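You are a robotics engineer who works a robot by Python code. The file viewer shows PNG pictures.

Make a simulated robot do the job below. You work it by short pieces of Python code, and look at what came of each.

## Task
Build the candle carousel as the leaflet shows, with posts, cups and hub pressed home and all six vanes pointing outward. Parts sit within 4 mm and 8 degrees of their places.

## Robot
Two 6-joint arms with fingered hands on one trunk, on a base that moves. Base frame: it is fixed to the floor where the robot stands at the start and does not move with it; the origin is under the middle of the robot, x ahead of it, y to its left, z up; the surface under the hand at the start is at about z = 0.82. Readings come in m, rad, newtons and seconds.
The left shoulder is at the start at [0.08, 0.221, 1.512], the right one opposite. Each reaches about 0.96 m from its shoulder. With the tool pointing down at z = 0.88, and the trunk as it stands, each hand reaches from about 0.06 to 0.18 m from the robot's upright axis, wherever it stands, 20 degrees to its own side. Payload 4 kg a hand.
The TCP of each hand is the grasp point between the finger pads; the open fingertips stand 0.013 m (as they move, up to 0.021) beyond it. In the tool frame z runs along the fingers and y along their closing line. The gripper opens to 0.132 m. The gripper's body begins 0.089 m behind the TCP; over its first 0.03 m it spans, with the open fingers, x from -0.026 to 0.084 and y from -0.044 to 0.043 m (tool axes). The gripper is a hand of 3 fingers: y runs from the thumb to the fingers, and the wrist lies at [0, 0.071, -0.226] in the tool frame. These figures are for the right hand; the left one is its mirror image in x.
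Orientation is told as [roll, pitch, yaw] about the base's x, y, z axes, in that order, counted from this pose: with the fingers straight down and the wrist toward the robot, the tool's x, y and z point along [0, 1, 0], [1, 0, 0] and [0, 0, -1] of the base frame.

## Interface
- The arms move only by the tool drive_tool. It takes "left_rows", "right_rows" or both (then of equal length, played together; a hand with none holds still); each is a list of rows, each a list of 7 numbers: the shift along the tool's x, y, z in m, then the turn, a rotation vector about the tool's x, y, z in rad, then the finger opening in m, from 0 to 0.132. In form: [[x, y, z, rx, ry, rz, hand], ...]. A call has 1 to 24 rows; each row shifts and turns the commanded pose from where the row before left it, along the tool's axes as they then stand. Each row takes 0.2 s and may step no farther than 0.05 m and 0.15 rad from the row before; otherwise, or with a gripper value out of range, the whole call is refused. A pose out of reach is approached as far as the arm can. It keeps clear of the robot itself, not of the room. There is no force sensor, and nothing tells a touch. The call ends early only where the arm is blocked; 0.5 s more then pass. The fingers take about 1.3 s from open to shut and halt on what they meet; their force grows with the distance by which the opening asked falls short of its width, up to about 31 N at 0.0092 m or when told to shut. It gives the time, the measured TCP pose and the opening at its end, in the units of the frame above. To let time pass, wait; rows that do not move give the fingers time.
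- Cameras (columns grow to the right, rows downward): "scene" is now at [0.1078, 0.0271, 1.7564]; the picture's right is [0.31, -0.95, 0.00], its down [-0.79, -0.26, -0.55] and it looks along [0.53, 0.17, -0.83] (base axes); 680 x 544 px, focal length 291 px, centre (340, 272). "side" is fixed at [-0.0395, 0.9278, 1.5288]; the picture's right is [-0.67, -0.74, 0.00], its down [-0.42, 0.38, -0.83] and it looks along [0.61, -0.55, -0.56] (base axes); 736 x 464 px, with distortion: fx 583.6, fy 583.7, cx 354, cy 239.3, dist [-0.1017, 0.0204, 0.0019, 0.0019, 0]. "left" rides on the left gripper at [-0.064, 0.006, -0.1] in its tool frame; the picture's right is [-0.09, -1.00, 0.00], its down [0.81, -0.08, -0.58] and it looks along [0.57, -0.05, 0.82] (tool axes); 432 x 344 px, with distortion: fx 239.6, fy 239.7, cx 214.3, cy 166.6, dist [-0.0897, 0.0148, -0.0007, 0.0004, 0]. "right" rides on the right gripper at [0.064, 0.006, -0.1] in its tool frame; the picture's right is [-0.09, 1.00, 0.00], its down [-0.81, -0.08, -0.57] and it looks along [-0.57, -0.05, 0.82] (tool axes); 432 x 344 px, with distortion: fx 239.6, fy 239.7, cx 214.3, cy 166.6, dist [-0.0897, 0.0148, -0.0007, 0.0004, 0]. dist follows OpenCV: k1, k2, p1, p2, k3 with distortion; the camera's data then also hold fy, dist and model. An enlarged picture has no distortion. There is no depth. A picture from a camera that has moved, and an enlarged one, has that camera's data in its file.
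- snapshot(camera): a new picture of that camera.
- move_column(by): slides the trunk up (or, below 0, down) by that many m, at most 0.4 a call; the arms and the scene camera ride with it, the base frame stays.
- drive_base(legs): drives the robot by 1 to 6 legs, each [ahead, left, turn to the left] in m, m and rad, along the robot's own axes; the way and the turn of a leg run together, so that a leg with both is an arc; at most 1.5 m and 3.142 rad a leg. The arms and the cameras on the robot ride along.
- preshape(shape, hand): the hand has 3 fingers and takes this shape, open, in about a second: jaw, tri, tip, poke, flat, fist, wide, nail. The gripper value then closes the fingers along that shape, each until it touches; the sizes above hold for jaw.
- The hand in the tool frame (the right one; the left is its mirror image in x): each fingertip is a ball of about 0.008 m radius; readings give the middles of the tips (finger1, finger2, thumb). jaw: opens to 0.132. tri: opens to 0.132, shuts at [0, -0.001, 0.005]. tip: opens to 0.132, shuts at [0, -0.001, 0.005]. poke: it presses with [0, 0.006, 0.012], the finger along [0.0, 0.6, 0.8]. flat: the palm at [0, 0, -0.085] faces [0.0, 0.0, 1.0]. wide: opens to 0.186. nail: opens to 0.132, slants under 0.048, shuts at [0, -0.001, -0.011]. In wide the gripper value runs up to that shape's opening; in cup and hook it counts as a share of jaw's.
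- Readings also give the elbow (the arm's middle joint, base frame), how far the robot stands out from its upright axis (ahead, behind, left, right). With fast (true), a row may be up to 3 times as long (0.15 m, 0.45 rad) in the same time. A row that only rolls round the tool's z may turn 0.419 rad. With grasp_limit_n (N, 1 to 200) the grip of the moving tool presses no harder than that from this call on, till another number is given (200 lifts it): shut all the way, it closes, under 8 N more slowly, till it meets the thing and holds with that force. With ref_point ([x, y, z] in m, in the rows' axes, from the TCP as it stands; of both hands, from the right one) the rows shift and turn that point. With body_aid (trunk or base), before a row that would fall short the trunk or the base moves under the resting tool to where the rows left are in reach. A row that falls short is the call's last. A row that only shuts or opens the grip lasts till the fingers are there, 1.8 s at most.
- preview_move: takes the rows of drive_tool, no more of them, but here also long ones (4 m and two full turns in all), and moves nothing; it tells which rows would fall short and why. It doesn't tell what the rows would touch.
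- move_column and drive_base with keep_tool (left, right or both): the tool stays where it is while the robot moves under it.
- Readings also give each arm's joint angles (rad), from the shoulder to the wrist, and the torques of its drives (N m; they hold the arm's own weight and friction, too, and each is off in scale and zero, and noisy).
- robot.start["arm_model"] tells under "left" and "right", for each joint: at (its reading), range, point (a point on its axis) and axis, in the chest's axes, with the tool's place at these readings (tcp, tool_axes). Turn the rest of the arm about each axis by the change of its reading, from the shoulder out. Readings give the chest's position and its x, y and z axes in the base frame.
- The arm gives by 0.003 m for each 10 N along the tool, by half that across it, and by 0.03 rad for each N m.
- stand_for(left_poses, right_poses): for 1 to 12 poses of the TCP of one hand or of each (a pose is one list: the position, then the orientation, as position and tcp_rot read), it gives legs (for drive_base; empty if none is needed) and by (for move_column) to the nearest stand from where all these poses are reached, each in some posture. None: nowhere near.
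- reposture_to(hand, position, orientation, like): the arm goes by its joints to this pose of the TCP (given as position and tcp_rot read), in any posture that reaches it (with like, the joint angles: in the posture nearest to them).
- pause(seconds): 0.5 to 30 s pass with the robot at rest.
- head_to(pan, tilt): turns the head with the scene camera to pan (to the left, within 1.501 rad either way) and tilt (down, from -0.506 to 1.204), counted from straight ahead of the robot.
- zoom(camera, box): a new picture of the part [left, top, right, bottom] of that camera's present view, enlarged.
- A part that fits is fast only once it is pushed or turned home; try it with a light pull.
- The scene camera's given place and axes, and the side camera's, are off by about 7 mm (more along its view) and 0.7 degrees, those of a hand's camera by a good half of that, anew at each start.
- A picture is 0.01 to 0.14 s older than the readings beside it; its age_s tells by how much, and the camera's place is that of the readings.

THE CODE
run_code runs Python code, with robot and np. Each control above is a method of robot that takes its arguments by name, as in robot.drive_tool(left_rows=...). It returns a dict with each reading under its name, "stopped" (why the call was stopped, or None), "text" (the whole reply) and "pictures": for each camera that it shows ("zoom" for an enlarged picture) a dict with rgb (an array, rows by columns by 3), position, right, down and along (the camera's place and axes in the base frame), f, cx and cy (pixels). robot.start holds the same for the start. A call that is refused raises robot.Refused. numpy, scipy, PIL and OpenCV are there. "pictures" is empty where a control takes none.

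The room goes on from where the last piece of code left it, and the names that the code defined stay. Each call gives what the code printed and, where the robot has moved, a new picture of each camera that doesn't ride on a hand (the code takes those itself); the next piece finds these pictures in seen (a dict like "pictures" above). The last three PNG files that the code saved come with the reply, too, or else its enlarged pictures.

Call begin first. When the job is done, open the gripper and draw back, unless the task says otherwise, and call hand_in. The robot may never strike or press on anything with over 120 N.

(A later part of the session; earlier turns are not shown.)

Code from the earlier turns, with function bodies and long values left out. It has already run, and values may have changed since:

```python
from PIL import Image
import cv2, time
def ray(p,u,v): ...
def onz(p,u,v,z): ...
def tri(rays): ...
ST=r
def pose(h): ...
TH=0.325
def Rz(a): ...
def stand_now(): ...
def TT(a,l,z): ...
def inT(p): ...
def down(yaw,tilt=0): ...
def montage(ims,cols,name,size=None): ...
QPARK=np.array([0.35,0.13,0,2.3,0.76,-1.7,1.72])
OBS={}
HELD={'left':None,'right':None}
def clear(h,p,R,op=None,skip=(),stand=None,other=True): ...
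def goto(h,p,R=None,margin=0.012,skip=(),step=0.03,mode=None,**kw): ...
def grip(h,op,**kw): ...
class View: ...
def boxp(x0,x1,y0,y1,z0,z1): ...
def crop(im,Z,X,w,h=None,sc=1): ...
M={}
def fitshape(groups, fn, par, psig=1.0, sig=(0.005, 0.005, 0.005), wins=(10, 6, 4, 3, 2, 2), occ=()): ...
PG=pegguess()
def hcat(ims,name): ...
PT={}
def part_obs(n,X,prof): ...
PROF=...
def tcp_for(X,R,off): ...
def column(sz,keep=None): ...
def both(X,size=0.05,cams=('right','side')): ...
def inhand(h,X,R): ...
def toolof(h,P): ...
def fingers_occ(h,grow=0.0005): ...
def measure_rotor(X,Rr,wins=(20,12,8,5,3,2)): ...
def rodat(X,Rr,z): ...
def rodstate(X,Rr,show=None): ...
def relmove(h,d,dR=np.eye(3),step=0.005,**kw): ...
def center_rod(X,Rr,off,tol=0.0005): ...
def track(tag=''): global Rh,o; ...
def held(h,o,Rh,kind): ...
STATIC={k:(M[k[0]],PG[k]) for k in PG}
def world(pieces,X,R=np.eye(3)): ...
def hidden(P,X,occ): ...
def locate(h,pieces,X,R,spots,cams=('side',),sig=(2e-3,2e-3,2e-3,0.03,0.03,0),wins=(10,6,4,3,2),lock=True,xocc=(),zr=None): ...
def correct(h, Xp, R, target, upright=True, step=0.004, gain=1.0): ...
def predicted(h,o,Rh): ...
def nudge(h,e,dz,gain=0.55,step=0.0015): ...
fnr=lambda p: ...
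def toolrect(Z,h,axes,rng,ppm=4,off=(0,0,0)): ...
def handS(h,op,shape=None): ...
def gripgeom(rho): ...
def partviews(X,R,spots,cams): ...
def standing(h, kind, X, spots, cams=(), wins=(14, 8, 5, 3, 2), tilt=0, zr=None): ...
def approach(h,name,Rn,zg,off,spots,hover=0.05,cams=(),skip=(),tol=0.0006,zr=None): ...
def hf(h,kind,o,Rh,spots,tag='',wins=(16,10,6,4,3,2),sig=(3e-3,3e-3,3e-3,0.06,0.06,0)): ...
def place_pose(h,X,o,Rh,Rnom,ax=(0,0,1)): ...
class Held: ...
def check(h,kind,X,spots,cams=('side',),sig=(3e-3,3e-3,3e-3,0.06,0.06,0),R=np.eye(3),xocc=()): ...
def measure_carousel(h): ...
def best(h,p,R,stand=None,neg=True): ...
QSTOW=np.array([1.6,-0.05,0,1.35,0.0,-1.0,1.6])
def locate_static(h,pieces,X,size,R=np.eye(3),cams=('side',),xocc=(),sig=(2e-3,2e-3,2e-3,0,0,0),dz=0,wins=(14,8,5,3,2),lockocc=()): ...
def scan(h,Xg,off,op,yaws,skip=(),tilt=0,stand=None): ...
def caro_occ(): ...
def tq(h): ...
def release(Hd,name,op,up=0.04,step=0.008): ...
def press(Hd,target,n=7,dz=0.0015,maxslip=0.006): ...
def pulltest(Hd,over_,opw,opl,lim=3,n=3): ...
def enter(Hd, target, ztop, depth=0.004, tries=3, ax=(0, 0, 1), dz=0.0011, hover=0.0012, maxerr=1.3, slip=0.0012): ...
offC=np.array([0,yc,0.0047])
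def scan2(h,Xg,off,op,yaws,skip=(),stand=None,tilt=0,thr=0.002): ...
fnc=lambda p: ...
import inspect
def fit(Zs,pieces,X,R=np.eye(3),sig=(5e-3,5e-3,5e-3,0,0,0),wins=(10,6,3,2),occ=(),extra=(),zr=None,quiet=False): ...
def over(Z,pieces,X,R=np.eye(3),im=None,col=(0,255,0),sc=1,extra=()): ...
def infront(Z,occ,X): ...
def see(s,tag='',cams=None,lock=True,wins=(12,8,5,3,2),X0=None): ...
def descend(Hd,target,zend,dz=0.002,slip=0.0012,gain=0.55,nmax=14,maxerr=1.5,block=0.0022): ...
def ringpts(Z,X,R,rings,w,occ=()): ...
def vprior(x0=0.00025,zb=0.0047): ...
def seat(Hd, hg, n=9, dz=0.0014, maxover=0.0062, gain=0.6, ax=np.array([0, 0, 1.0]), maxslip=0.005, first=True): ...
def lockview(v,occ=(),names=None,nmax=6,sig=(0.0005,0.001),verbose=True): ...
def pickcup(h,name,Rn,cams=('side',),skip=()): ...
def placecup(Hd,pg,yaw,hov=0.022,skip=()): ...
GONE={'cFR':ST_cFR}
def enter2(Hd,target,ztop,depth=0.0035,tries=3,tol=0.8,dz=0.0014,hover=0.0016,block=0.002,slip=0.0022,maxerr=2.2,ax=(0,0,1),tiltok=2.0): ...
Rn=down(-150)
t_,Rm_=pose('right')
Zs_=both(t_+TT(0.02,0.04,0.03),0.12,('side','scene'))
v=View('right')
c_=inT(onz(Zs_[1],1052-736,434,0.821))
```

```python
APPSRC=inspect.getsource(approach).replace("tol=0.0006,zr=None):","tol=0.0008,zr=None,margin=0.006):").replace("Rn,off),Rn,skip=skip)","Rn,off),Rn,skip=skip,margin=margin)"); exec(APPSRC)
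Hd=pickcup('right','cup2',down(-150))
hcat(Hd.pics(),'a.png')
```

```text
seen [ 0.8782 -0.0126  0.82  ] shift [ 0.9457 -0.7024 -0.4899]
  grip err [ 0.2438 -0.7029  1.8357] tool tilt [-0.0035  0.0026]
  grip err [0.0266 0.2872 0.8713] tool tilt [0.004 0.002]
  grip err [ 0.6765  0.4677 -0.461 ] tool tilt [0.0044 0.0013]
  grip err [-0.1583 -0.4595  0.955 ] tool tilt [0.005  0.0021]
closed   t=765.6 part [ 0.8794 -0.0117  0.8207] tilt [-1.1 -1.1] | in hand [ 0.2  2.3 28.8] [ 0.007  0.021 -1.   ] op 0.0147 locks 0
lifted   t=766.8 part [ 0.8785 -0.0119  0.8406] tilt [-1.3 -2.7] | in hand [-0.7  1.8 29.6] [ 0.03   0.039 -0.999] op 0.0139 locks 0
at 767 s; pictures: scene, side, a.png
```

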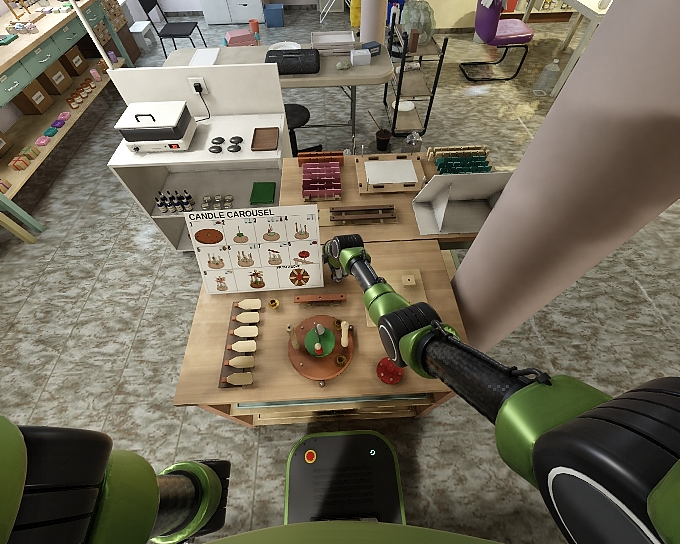

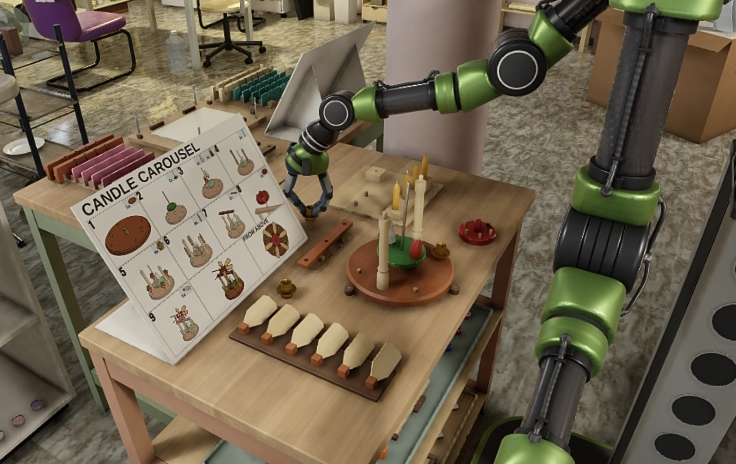

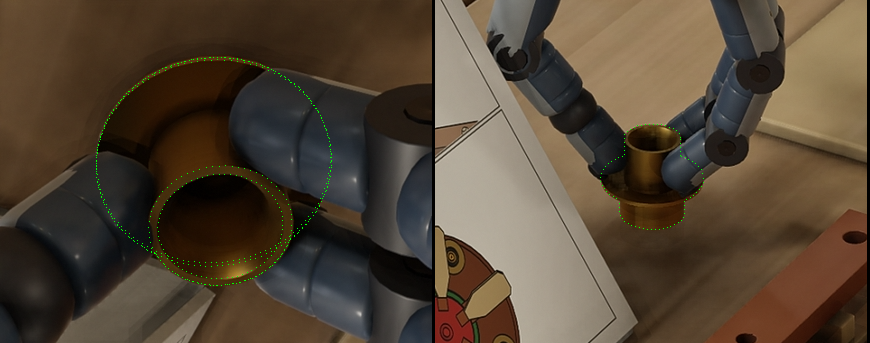

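```python
goto('right',TT(0.85,-0.05,0.93),down(-145),margin=0.006)
goto('right',TT(0.79,-0.05,0.98),down(-110))
x,y,hd,s0=stand_now()
for pg in ('cFL','cNL'):
  for sz in (1.5,1.56):
    print(pg,sz); scan2('right',PG[pg]+[0,0,0.018],offC,0.023,range(-140,-30,5),skip=('peg','base','table'),stand=(x,y,hd,sz))
    scan2('left',PG[pg]+[0,0,0.018],offC,0.023,range(30,145,5),skip=('peg','base','table'),stand=(x,y,hd,sz))
```

```text
cFL 1.5
   right -65:0.57/4post2#0,11post2#1 -60:0.52/6post2#0,14post2#1 -55:0.47/8post2#0,16post2#1 -50:0.42/7post2#0,14post2#1 -45:0.38/6post2#0,13post2#1 -40:0.34/4post2#0,12post2#1
   left 85:0.43/3post2#0,4tree#0 105:0.65/3post2#0,10post2#1 110:0.64/5post2#0,12post2#1 115:0.62/8post2#0,15post2#1 120:0.59/11post2#0,18post2#1 125:0.57/7post2#0,18post2#1 130:0.55/2post2#0,17post2#1
cFL 1.56
   right -65:0.73/4post2#0,11post2#1 -60:0.69/6post2#0,14post2#1 -55:0.65/8post2#0,16post2#1 -50:0.61/7post2#0,14post2#1 -45:0.57/6post2#0,13post2#1 -40:0.55/4post2#0,12post2#1
   left 85:0.57/3post2#0,4tree#0 105:0.73/3post2#0,10post2#1 110:0.69/5post2#0,12post2#1 115:0.66/8post2#0,15post2#1 120:0.63/11post2#0,18post2#1 125:0.61/7post2#0,18post2#1 130:0.59/2post2#0,17post2#1
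cNL 1.5
   right -115:0.28/6rotor#s,6rotor#s -110:0.38/7rotor#0,12rotor#s -105:0.38/4rotor#0,9fig#0
   left 60:0.17/7rotor#s,8rotor#s 65:0.22/13post2#0,14rotor#s 70:0.27/9post2#0,16post2#1 75:0.33/4post2#0,12post2#1
cNL 1.56
   right -115:0.34/6rotor#s,6rotor#s -110:0.36/7rotor#0,12rotor#s -105:0.36/4rotor#0,9fig#0
   left 60:0.31/7rotor#s,8rotor#s 65:0.36/13post2#0,14rotor#s 70:0.41/9post2#0,16post2#1 75:0.46/4post2#0,12post2#1
at 770 s; pictures: scene, side
```

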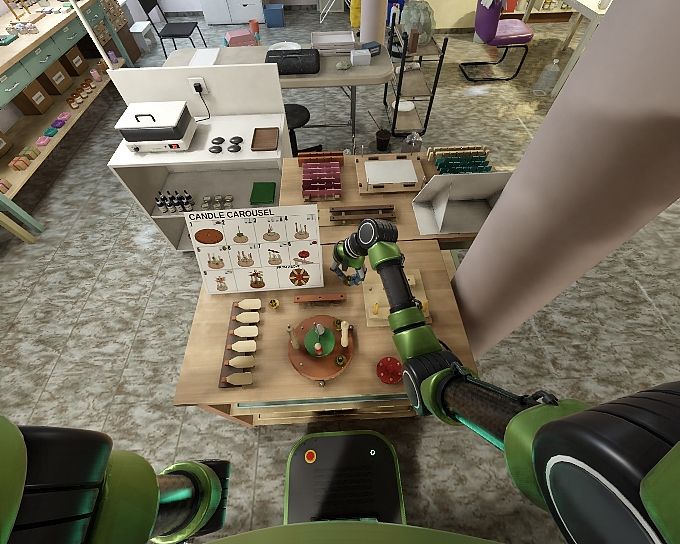

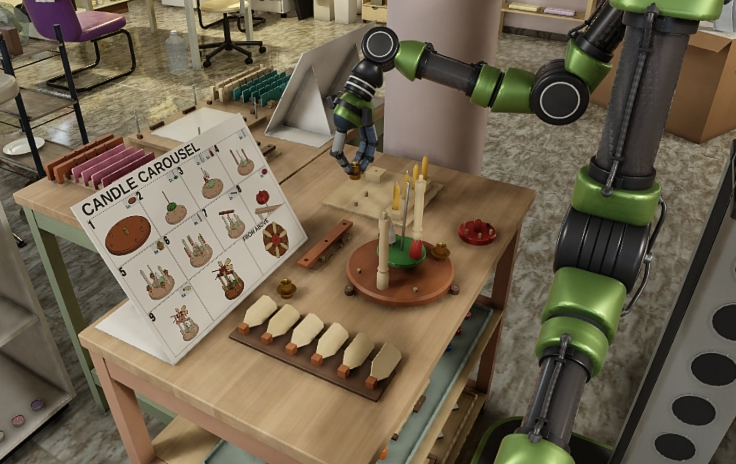

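```python
column(1.54,keep='right')
goto('right',TT(0.77,0.05,0.97),down(-60))
Hd.xocc=caro_occ(); Hd.cams=('side',)
Hd.see('carry')
Hd.to(TT(0.72,0.115,0.91),down(-55)); Hd.see('near')
def placecup(Hd,pg,yaw,hov=0.022,skip=()):
    tg=PG[pg].copy(); Rn=down(yaw)
    Hd.to(tg+[0,0,hov],Rn,step=0.015,margin=0.004,skip=skip); Hd.see('hover')
    if pg in STATIC: GONE[pg]=STATIC.pop(pg)
    Hd.to(tg+[0,0,0.005],Rn,step=0.006,margin=0.003,skip=('peg'+pg,'base')+tuple(skip)); Hd.see('hover'); print(clear(Hd.h,*pose(Hd.h),skip=('peg','base','table')))
    return enter2(Hd,tg,0.8514,tries=2)
ok=placecup(Hd,'cFL',-55); print(ok)
hcat(Hd.pics(),'a.png')
```

```text
carry    t=773.6 part [0.7703 0.0492 0.9427] tilt [ 0.4 -1. ] | in hand [ 0.5  2.6 29. ] [-0.001  0.01  -1.   ] op 0.013 locks 2
near     t=775.0 part [0.7215 0.1146 0.9051] tilt [-0.1  1. ] | in hand [ 0.1  2.7 30. ] [ 0.002 -0.004 -1.   ] op 0.0125 locks 1
hover    t=776.4 part [0.6879 0.1045 0.8737] tilt [1.3 2. ] | in hand [-0.5  3.  29.8] [ 0.041 -0.017 -0.999] op 0.0119 locks 1
hover    t=777.6 part [0.6918 0.107  0.8572] tilt [ 0.6 -3.3] | in hand [-0.1  2.  29.6] [ 0.018  0.037 -0.999] op 0.0124 locks 1
[(0.0068, 'post2#0'), (0.0131, 'post2#1'), (0.016, 'rotor#0')]
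centre   t=778.4 part [0.6913 0.1064 0.8549] tilt [0.9 0.8] | in hand [-0.6  1.7 30. ] [ 0.036  0.037 -0.999] op 0.0121 locks 1
centre   t=779.2 part [0.6918 0.106  0.8539] tilt [-1.1  0.5] | in hand [ 0.1  2.2 30. ] [ 0.005  0.023 -1.   ] op 0.0131 locks 1
down     t=779.9 part [0.6915 0.106  0.8527] tilt [-0.9  0.2] | in hand [ 0.1  1.9 30. ] [ 0.004  0.028 -1.   ] op 0.0132 locks 1
down     t=780.4 part [0.6906 0.1059 0.8518] tilt [-1.2  0.5] | in hand [ 0.1  2.1 29.9] [ 0.003  0.02  -1.   ] op 0.0132 locks 1
down     t=780.9 part [0.6911 0.1065 0.8501] tilt [-0.3  1.9] | in hand [-0.5  2.5 29.7] [ 0.029  0.009 -1.   ] op 0.0132 locks 1
down     t=781.4 part [0.6911 0.1061 0.8481] tilt [-2.4  2.3] | in hand [ 0.3  3.2 29.7] [ 0.004 -0.017 -1.   ] op 0.0132 locks 1
   entry there
True
at 781 s; pictures: scene, side, a.png
```

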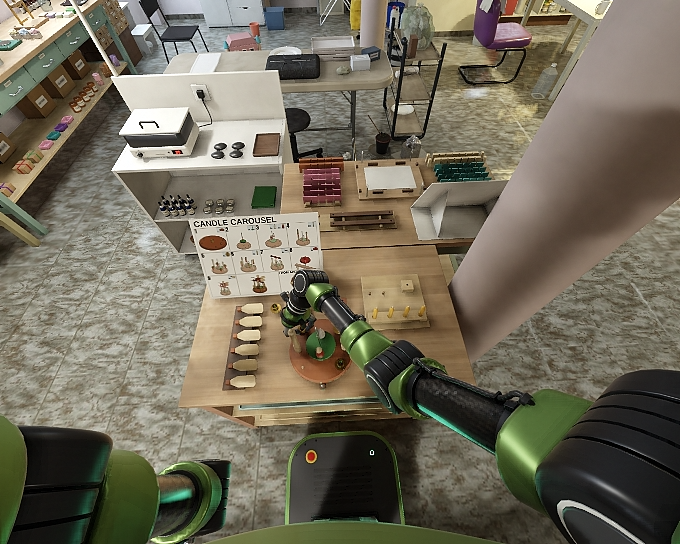

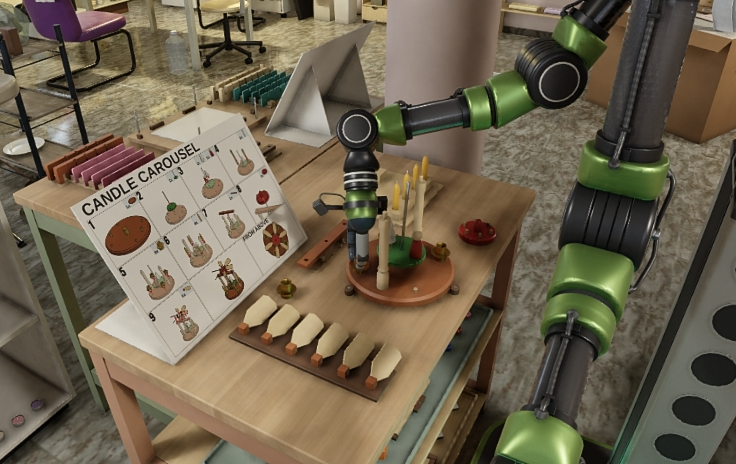

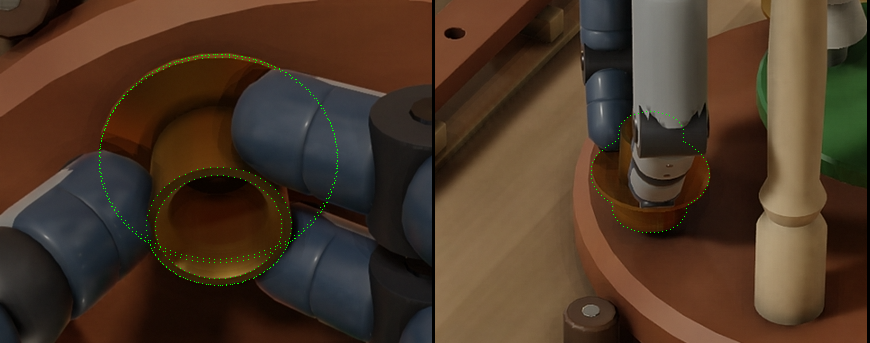

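```python
ov=seat(Hd,0.024,n=13,maxover=0.0065,gain=0.4); fast=False
if Hd.X[2]<0.8452 and ov>0.005:
    fast=pulltest(Hd,ov-0.001,0.021,0.012,lim=3,n=4); print(fast)
hcat(Hd.pics(),'a.png')
```

```text
seat     t=781.8 part [0.6912 0.1062 0.8478] tilt [-1.4  2.6] | in hand [ 0.   3.1 29.4] [ 0.021 -0.011 -1.   ] op 0.0132 locks 1
      overtravel mm -0.6 [16.17  6.05]
seat     t=782.4 part [0.6913 0.106  0.8483] tilt [-1.3  0.8] | in hand [ 0.2  2.3 29.8] [ 0.005  0.017 -1.   ] op 0.0132 locks 1
      overtravel mm 0.4 [14.87  6.89]
seat     t=782.9 part [0.6915 0.1058 0.8469] tilt [-0.1  1. ] | in hand [-0.2  2.  29.5] [ 0.024  0.025 -0.999] op 0.0132 locks 1
      overtravel mm 0.2 [16.68  7.  ]
seat     t=783.4 part [0.6914 0.1059 0.846 ] tilt [-0.1  0.8] | in hand [-0.1  1.9 29.5] [ 0.022  0.028 -0.999] op 0.0132 locks 1
      overtravel mm 0.6 [16.65  6.07]
seat     t=783.9 part [0.6912 0.1061 0.8452] tilt [0.  0.3] | in hand [-0.2  1.7 29.7] [ 0.018  0.036 -0.999] op 0.0132 locks 1
      overtravel mm 1.4 [16.38  6.35]
seat     t=784.6 part [0.6911 0.106  0.8438] tilt [0.8 0.2] | in hand [-0.4  1.3 29.5] [ 0.031  0.045 -0.998] op 0.0136 locks 1
      overtravel mm 1.2 [15.16  5.72]
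seat     t=785.2 part [0.6909 0.1061 0.8438] tilt [0.9 0.8] | in hand [-0.5  1.4 29.3] [ 0.038  0.036 -0.999] op 0.0132 locks 1
      overtravel mm 2.5 [14.45  5.22]
seat     t=785.6 part [0.6912 0.1059 0.8435] tilt [0.5 1.6] | in hand [-0.5  2.  29. ] [ 0.041  0.019 -0.999] op 0.0132 locks 1
      overtravel mm 3.2 [14.    4.37]
seat     t=786.0 part [0.6911 0.1059 0.8436] tilt [0.6 1.6] | in hand [-0.5  2.3 28.7] [ 0.042  0.02  -0.999] op 0.0135 locks 1
      overtravel mm 4.3 [11.29  3.36]
seat     t=786.5 part [0.6909 0.1063 0.8439] tilt [1.2 0.5] | in hand [-0.7  1.7 28.8] [ 0.04   0.041 -0.998] op 0.0136 locks 1
      overtravel mm 6.2 [9.75 2.06]
seat     t=786.8 part [0.6909 0.1062 0.8439] tilt [1.1 0.6] | in hand [-0.6  1.8 28.7] [ 0.04   0.037 -0.999] op 0.0136 locks 1
      overtravel mm 7.5 [8.47 1.86]
light    t=790.4 part [0.6952 0.1007 0.8405] tilt [-10.2   7. ] | in hand [ 2.   7.3 31.4] [-0.061 -0.163 -0.985] op 0.0149 locks 1
pull     t=790.9 part [0.6952 0.0999 0.8402] tilt [-9.8  9.3] | in hand [ 1.3  7.9 31.8] [-0.033 -0.192 -0.981] op 0.0149 locks 1
pull     t=791.4 part [0.6944 0.1009 0.8412] tilt [-8.1  8.1] | in hand [ 0.9  6.5 33.3] [-0.02  -0.157 -0.987] op 0.0149 locks 1
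pull     t=792.0 part [0.6934 0.1058 0.8434] tilt [-4.8  0.9] | in hand [ 2.3  1.8 33.2] [-0.045 -0.021 -0.999] op 0.0148 locks 1
   hand rose 4.9 mm, part rose 2.9 mm
False
at 792 s; pictures: scene, side, a.png
```

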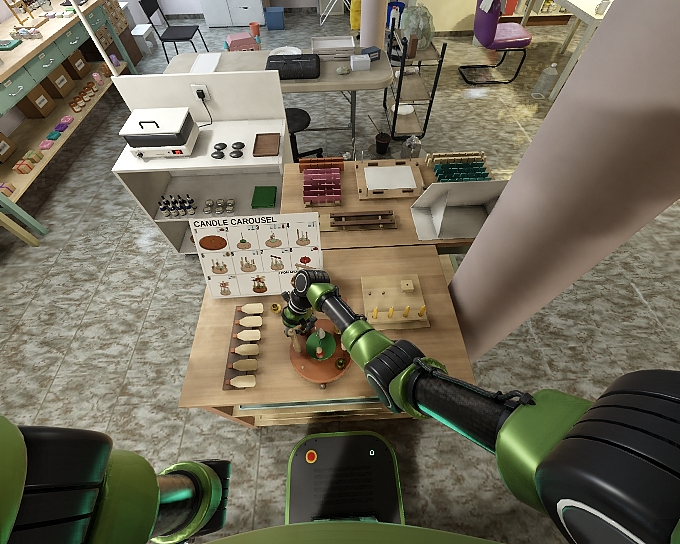

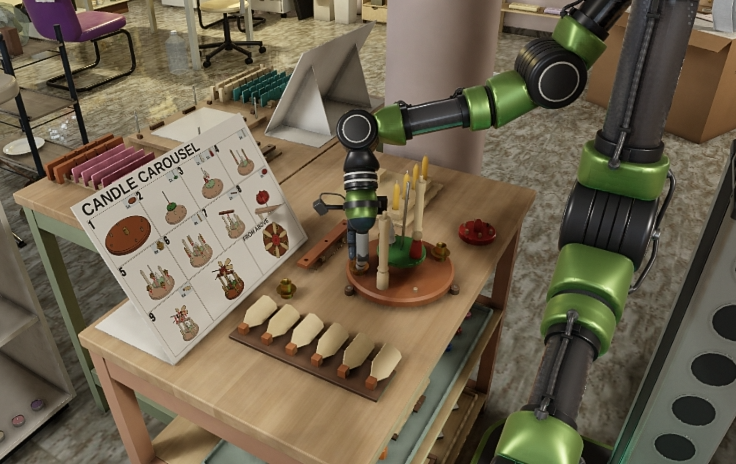

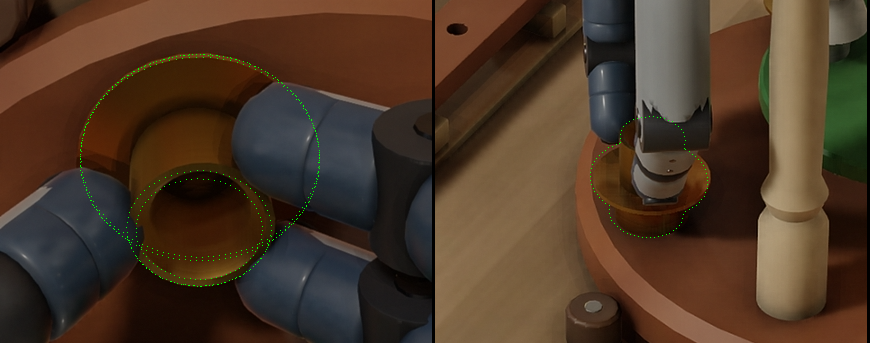

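```python
Hd.prior=None
home=(TT(0.6911,0.1061,0.8436),np.eye(3))
Hd.see('refit',X0=home,wins=(6,4,3,2)); ims=Hd.pics()
relmove('right',[0,0,0.002],step=0.002)
Hd.see('refit',X0=home,wins=(6,4,3,2)); ims+=Hd.pics()
montage([cv2.resize(i,None,fx=1.6,fy=1.6,interpolation=cv2.INTER_CUBIC) for i in ims],2,'a.png')
```

```text
refit    t=792.0 part [0.6913 0.106  0.8439] tilt [0.8 0.8] | in hand [ 0.7  0.4 32.6] [ 0.035  0.037 -0.999] op 0.0148 locks 1
refit    t=792.5 part [0.6913 0.1059 0.8438] tilt [0.6 0.7] | in hand [ 0.6  0.5 34.2] [ 0.033  0.035 -0.999] op 0.0144 locks 1
at 793 s; pictures: scene, side, a.png
```

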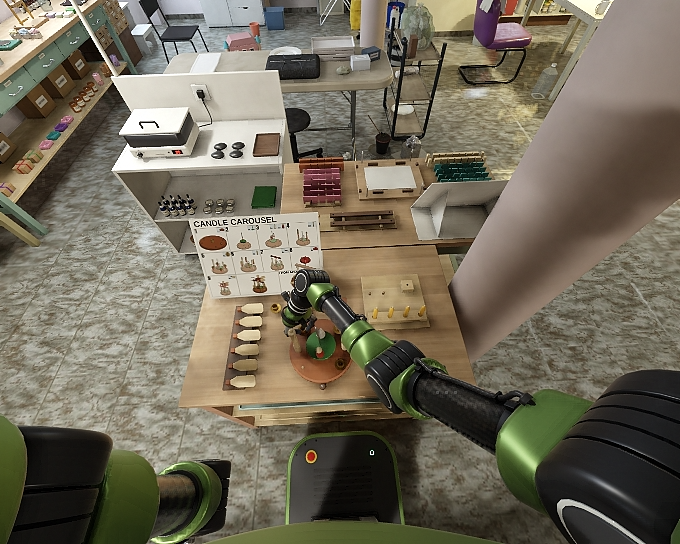

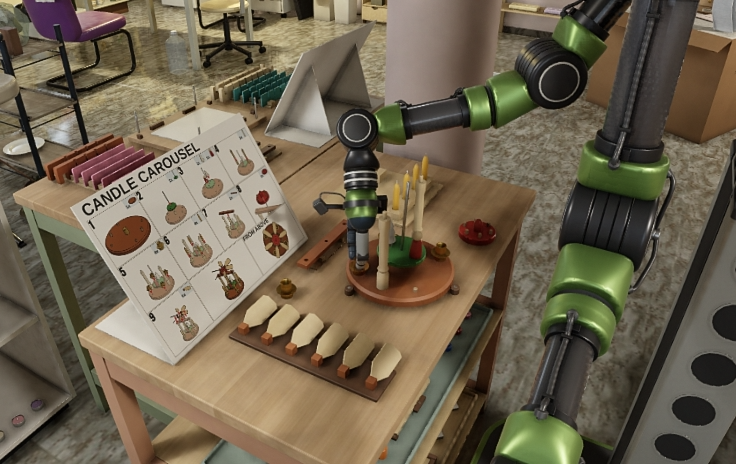

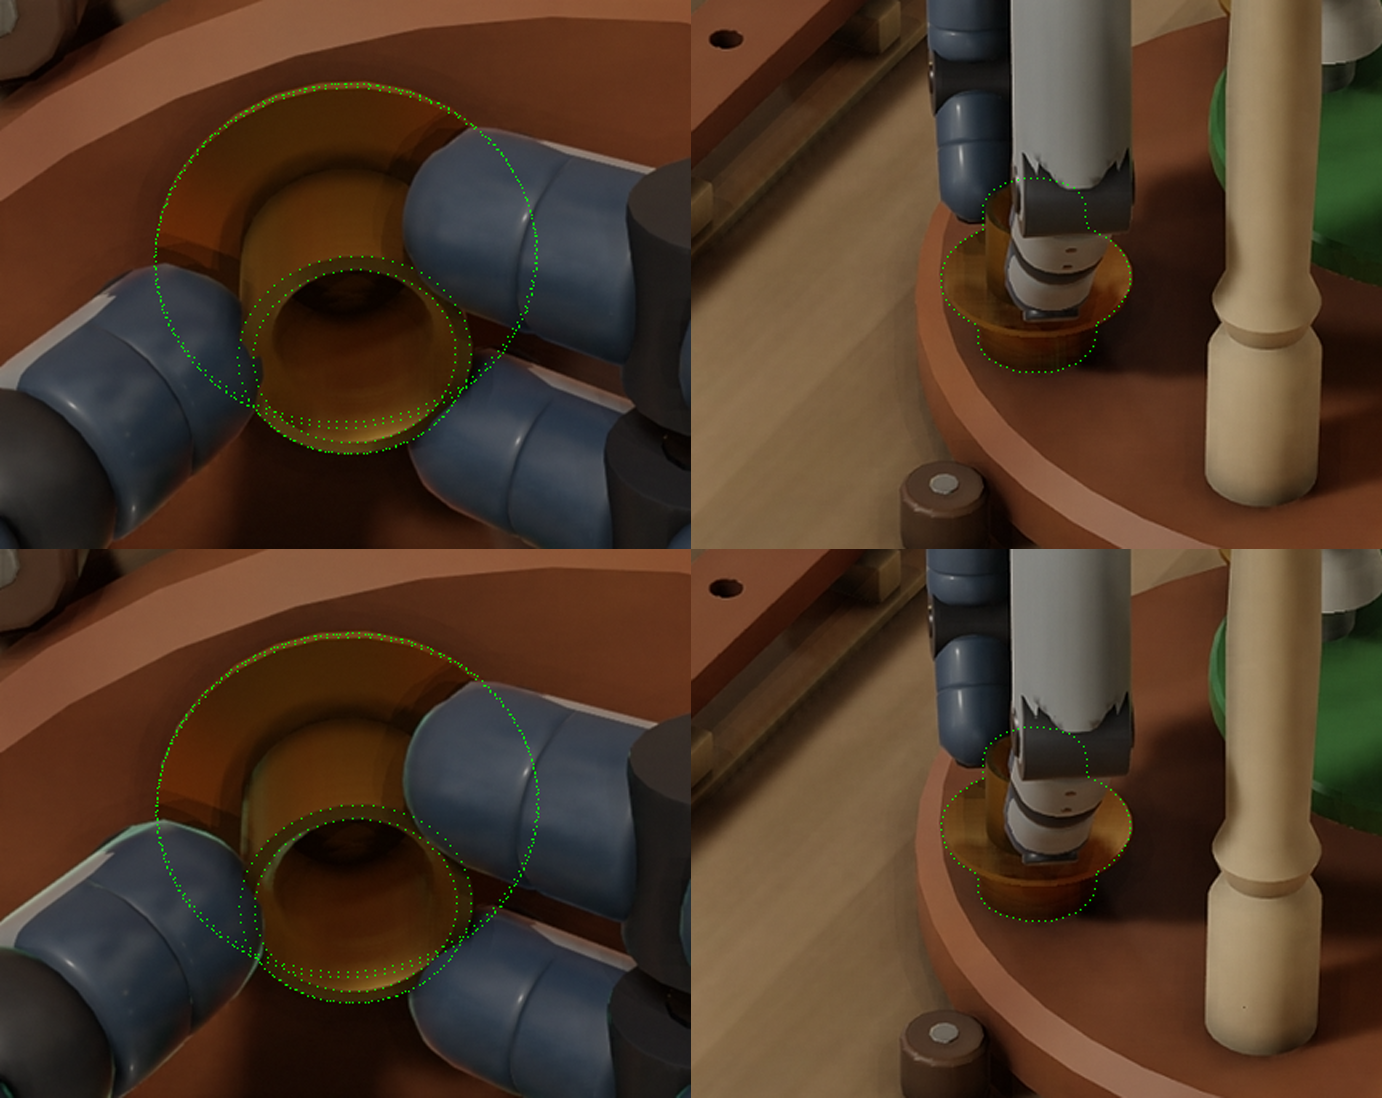

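```python
grip('right',0.022,grasp_limit_n=200); HELD['right']=None; relmove('right',[0,0,0.035],step=0.01)
PT['cup2']=TT(0.6911,0.1061,0.8436); part_obs('cup2',PT['cup2'],PROF['cup'])
goto('right',TT(0.735,0.12,0.94),down(-55),margin=0.005)
goto('right',TT(0.78,0.03,0.99),down(-65))
goto('right',TT(0.76,-0.2,1.02),down(-95))
import types
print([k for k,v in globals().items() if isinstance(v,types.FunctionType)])
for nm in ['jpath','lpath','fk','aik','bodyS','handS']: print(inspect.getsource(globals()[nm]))
print(QPARK,QSTOW,ST['left_joint angles'],inT(pose('left')[0]))
```

```text
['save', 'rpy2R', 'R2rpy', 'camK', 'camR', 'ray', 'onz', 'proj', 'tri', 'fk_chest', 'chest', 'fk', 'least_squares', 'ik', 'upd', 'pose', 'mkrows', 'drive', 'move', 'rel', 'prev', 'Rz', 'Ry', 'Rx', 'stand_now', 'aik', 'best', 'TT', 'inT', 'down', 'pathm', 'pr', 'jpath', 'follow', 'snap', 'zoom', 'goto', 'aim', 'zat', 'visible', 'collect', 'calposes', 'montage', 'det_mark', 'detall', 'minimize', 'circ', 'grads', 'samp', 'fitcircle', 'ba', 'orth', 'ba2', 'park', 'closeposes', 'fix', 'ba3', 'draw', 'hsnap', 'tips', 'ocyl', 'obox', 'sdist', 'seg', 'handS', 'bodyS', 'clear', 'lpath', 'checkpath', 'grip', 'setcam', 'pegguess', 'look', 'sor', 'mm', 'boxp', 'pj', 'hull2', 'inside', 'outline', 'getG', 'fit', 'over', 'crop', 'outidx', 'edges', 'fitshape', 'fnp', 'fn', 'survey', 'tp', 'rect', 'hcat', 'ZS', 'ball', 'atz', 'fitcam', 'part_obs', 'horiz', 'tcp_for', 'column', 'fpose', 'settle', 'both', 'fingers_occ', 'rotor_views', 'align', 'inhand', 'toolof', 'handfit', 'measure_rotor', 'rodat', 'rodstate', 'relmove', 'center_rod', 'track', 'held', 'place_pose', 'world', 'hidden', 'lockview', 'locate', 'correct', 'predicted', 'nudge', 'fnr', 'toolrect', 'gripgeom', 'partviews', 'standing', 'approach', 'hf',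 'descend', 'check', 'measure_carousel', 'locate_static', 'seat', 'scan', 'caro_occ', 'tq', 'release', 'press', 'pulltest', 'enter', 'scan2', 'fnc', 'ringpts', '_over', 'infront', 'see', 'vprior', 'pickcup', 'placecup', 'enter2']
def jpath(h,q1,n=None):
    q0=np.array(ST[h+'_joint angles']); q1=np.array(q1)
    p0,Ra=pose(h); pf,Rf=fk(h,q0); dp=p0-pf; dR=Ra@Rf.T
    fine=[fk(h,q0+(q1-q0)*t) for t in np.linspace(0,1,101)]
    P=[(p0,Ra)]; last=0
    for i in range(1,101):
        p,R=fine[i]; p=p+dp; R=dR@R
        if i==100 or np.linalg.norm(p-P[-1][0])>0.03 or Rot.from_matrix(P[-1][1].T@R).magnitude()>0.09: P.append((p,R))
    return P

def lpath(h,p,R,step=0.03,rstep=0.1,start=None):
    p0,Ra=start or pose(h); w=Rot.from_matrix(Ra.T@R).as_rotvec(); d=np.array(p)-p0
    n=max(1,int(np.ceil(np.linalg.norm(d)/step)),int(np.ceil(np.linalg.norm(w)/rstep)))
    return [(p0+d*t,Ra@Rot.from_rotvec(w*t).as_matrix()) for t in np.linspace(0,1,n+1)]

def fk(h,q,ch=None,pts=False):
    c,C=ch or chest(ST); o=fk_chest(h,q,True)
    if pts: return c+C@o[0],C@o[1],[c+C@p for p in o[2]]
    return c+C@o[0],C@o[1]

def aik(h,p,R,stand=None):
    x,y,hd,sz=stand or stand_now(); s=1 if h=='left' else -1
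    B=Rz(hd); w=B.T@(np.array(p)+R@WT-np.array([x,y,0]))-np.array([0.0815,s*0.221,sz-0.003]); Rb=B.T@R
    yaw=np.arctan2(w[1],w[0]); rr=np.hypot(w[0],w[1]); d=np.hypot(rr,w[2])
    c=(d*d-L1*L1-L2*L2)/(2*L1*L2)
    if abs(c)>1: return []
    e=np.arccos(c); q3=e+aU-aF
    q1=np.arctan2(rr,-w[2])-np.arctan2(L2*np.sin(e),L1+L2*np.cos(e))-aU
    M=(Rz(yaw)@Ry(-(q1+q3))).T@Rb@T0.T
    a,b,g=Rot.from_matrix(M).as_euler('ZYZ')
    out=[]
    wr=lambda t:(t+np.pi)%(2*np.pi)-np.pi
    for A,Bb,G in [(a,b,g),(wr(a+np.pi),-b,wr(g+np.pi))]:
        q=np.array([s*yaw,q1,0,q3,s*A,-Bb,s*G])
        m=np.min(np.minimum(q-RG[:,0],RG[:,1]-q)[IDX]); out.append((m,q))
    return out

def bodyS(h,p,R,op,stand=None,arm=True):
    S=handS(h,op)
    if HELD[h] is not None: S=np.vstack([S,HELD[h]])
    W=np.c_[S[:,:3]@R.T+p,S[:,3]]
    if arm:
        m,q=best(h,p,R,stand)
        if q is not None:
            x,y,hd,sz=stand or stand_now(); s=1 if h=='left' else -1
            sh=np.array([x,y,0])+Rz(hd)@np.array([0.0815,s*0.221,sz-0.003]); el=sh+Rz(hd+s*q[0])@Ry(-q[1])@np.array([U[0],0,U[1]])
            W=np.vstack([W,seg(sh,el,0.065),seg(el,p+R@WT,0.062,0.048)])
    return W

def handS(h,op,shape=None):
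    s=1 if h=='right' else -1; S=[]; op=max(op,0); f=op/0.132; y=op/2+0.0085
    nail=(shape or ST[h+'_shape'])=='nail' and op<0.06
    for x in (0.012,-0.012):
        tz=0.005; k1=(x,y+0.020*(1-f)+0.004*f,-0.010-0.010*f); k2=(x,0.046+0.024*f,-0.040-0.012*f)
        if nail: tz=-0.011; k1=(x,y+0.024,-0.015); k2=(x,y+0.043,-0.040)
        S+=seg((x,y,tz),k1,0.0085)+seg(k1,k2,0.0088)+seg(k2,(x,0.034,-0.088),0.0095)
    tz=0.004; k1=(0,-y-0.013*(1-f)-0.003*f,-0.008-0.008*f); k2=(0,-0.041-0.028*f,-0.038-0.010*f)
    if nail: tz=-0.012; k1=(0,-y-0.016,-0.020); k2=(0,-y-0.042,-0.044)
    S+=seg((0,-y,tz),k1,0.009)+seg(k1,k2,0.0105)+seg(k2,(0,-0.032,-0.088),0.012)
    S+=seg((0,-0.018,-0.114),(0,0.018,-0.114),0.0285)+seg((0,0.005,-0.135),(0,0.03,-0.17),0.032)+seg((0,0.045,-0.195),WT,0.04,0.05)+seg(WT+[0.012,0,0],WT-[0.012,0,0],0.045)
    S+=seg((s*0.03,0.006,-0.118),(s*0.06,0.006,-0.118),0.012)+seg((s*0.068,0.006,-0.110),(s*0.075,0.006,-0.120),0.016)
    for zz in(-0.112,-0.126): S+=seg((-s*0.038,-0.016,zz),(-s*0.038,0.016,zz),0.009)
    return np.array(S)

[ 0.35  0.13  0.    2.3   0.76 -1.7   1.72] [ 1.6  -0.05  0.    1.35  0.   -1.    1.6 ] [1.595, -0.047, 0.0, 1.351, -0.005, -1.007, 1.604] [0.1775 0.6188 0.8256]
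at 799 s; pictures: scene, side
```

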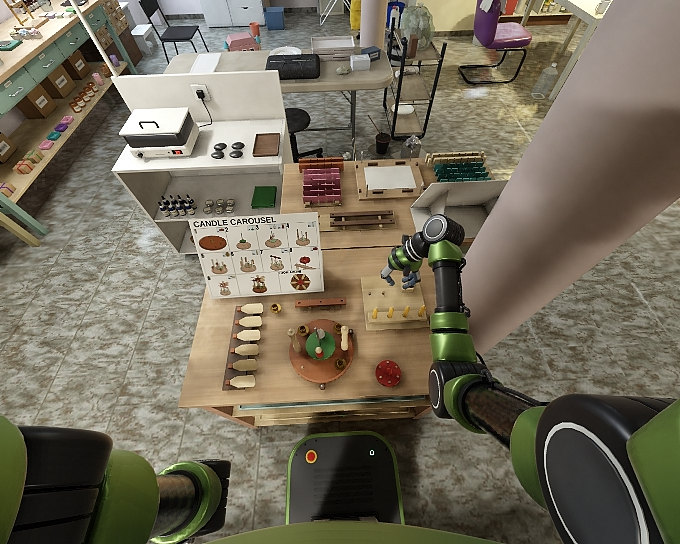

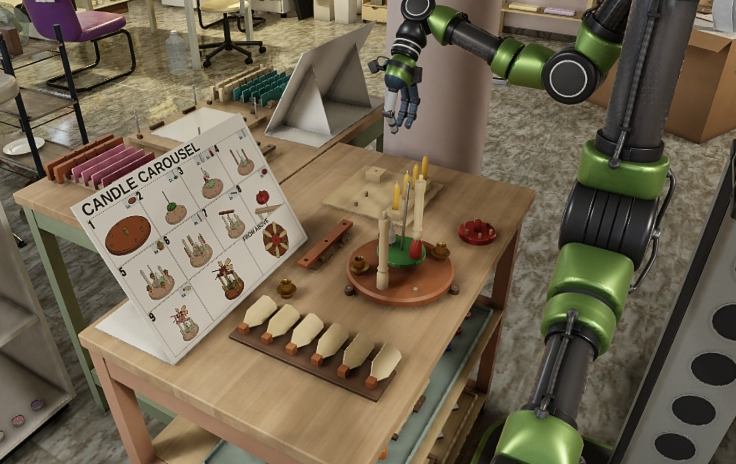

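```python
vs=View('side'); vc=View('scene'); lockview(vc,caro_occ(),sig=(0.002,0.003))
X0=TT(0.787,0.208,0.82); Zs_=[v.z(X0+[0,0,0.016],hf_) for v,hf_ in ((vs,62),(vc,57))]
X_,R_=fit(Zs_,M['cup'],X0,sig=(5e-3,5e-3,0.3e-3,0,0,0),wins=(25,16,10,6,3,2)); PT['cup1']=X_; part_obs('cup1',X_,PROF['cup'])
hcat([over(Z,M['cup'],X_,R_) for Z in Zs_],'a.png')
ZV=[vs.z(TT(0.72,0.3,0.84),62),vs.z(TT(0.58,0.3,0.84),62),vc.z(TT(0.65,0.3,0.84),57)]
hcat([ZV[0]['rgb'],ZV[1]['rgb']],'b.png'); Image.fromarray(cv2.resize(ZV[2]['rgb'],None,fx=1.6,fy=1.6,interpolation=cv2.INTER_CUBIC)).save('c.png')
```

```text
lock scene ['s3', 'cNL', 's2'] [ 0.2  0.  -0.3  0.1  0.   0.3] res [-0.2  0.3  0.4 -0.4 -0.2  0. ]
  fit [0.7903 0.2086 0.8204] axis [0. 0. 1.] n [127, 64] med px 0.31
at 799 s; pictures: a.png, b.png, c.png
```

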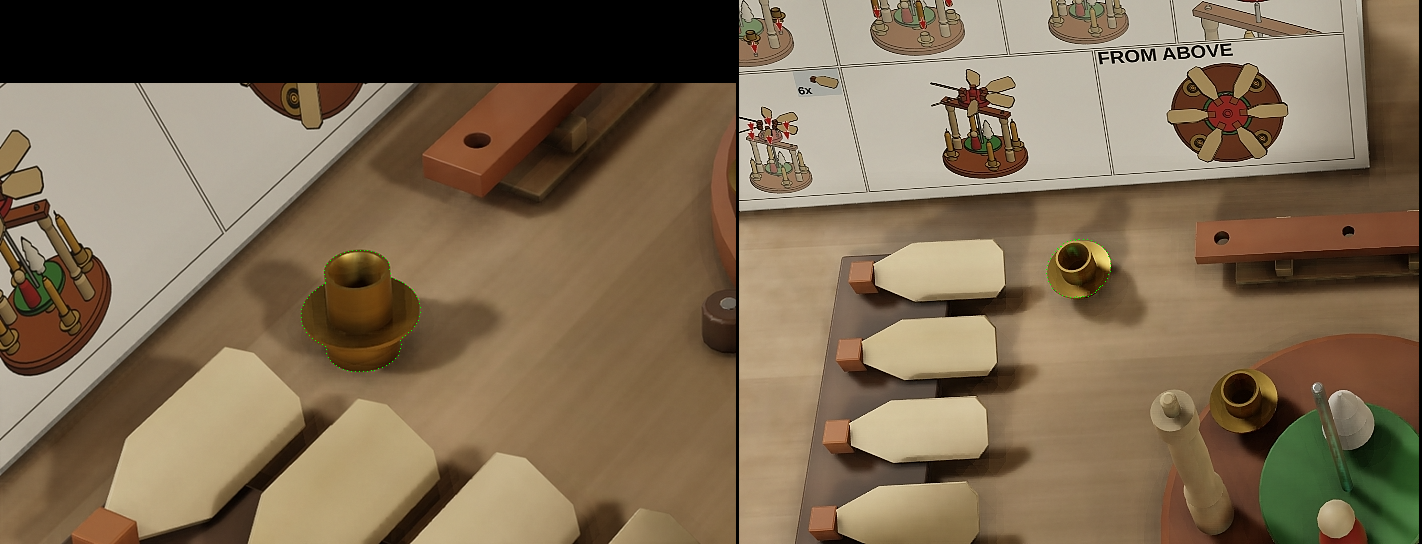

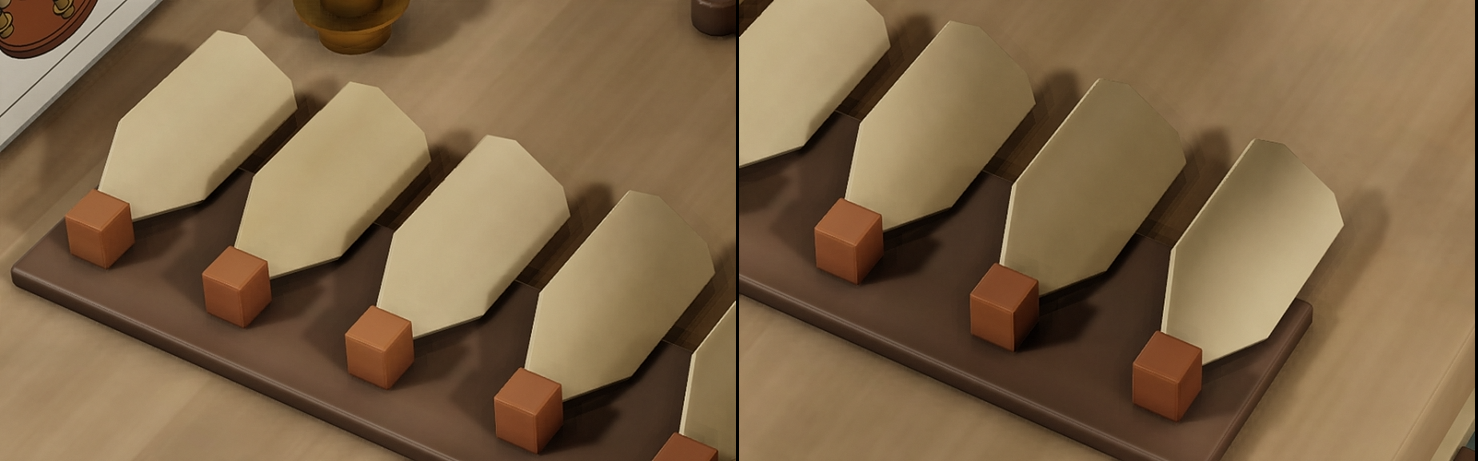

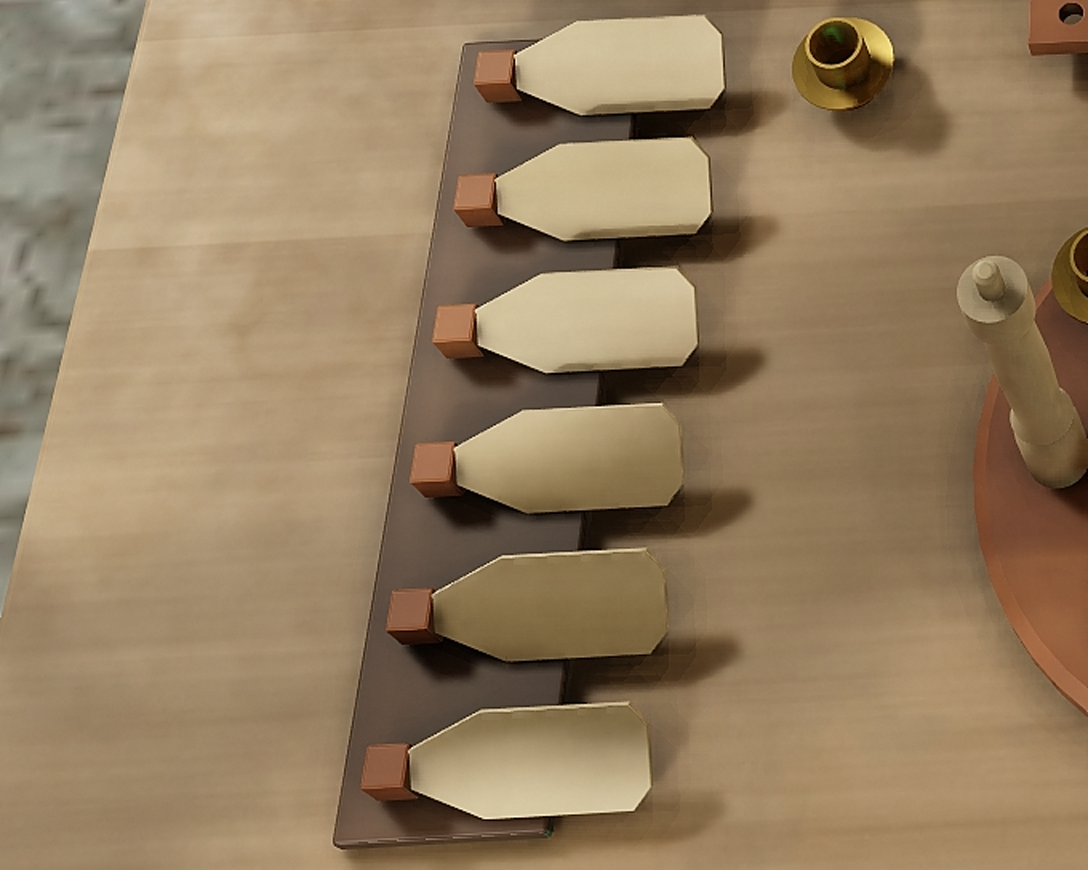

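```python
A=[(99,190),(120,122),(219,31),(245,36),(292,80),(297,107),(205,200),(133,220),(93,191),(131,205),(104,228),(66,213)]
B=[(517,53),(577,22),(706,15),(721,32),(725,90),(711,108),(581,115),(520,92),(514,51),(512,82),(475,84),(480,52)]
for a_,b_ in zip(A,B):
    X_,e=tri([ray(ZV[0],*a_),ray(ZV[2],(b_[0]+.5)/1.6-.5,(b_[1]+.5)/1.6-.5)]); print(inT(X_),round(e[0]*1000,1))
for b_ in [(494,67),(476,191),(455,322),(433,460),(410,608),(386,765)]: print(inT(onz(ZV[2],(b_[0]+.5)/1.6-.5,(b_[1]+.5)/1.6-.5,0.844)))
for b_ in [(463,44),(334,844),(553,830)]: print('rack',inT(onz(ZV[2],(b_[0]+.5)/1.6-.5,(b_[1]+.5)/1.6-.5,0.826)))
```

```text
[0.7971 0.3283 0.8431] 0.5
[0.8061 0.3058 0.8485] 0.6
[0.8053 0.2575 0.8496] 0.2
[0.7996 0.2521 0.8461] 0.1
[0.7822 0.2518 0.8346] 0.9
[0.7769 0.2575 0.8302] 0.6
[0.7766 0.3056 0.8301] 0.5
[0.7852 0.3279 0.8357] 1.0
[0.7982 0.3296 0.8431] 0.7
[0.7852 0.3286 0.8428] 0.3
[0.7845 0.3417 0.8444] 0.5
[0.7981 0.3419 0.8441] 0.8
[0.7907 0.3356 0.844 ]
[0.7411 0.3352 0.844 ]
[0.6914 0.3355 0.844 ]
[0.642  0.3357 0.844 ]
[0.5919 0.3357 0.844 ]
[0.5419 0.3357 0.844 ]
rack [0.8104 0.3553 0.826 ]
rack [0.5225 0.3551 0.826 ]
rack [0.5231 0.2849 0.826 ]
at 799 s; pictures: none, as the robot has not moved
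```

```python
RV=Rz(TH-np.pi/2)
def vane_local(par):
    hb,H,zc,x1,x2,x3,w0,w1,w2,pit,th=par; c,s=np.cos(np.radians(pit)),np.sin(np.radians(pit))
    out=[(hb-0.5,w0),(x1,w1),(x2,w1),(x3,w2)]; V=[]
    for x,w in out:
        for sg in (1,-1):
            for t in (th/2,-th/2): V.append([x,sg*w*c-t*s,zc+sg*w*s+t*c])
    return [boxp(-hb,hb,-hb,hb,-H,0)/1000,np.array(V)/1000]
def fnv(par): return [p@RV.T for p in vane_local(par)]
G0=[TT(0.7912-0.05*i,0.3356,0.844) for i in range(6)]
groups=[([vs.z(X+RV@[0.038,0,-0.005],62),vc.z(X+RV@[0.038,0,-0.005],57)],X) for X in G0]
VPAR,XV=fitshape(groups,fnv,[7,17,-5,30,78,84,7.5,17.5,10.5,33,2],psig=2.0,sig=(2e-3,2e-3,2e-3),wins=(8,6,4,3,2,2))
M['vane']=vane_local(VPAR)
montage([crop(over(g[0][k],M['vane'],X,RV),g[0][k],X+RV@[0.038,0,-0.005],340) for k in (0,1) for g,X in list(zip(groups,XV))[::2]],3,'a.png')
```

```text
par [ 6.82 15.03 -4.41 30.45 77.45 83.48  6.01 17.45  9.99 33.71  2.67] med 0.26
    [0.7916 0.3364 0.845 ]
    [0.7416 0.3366 0.8451]
    [0.6917 0.3365 0.845 ]
    [0.6417 0.3365 0.8449]
    [0.5918 0.3364 0.8448]
    [0.5419 0.3364 0.8446]
at 799 s; pictures: a.png
```

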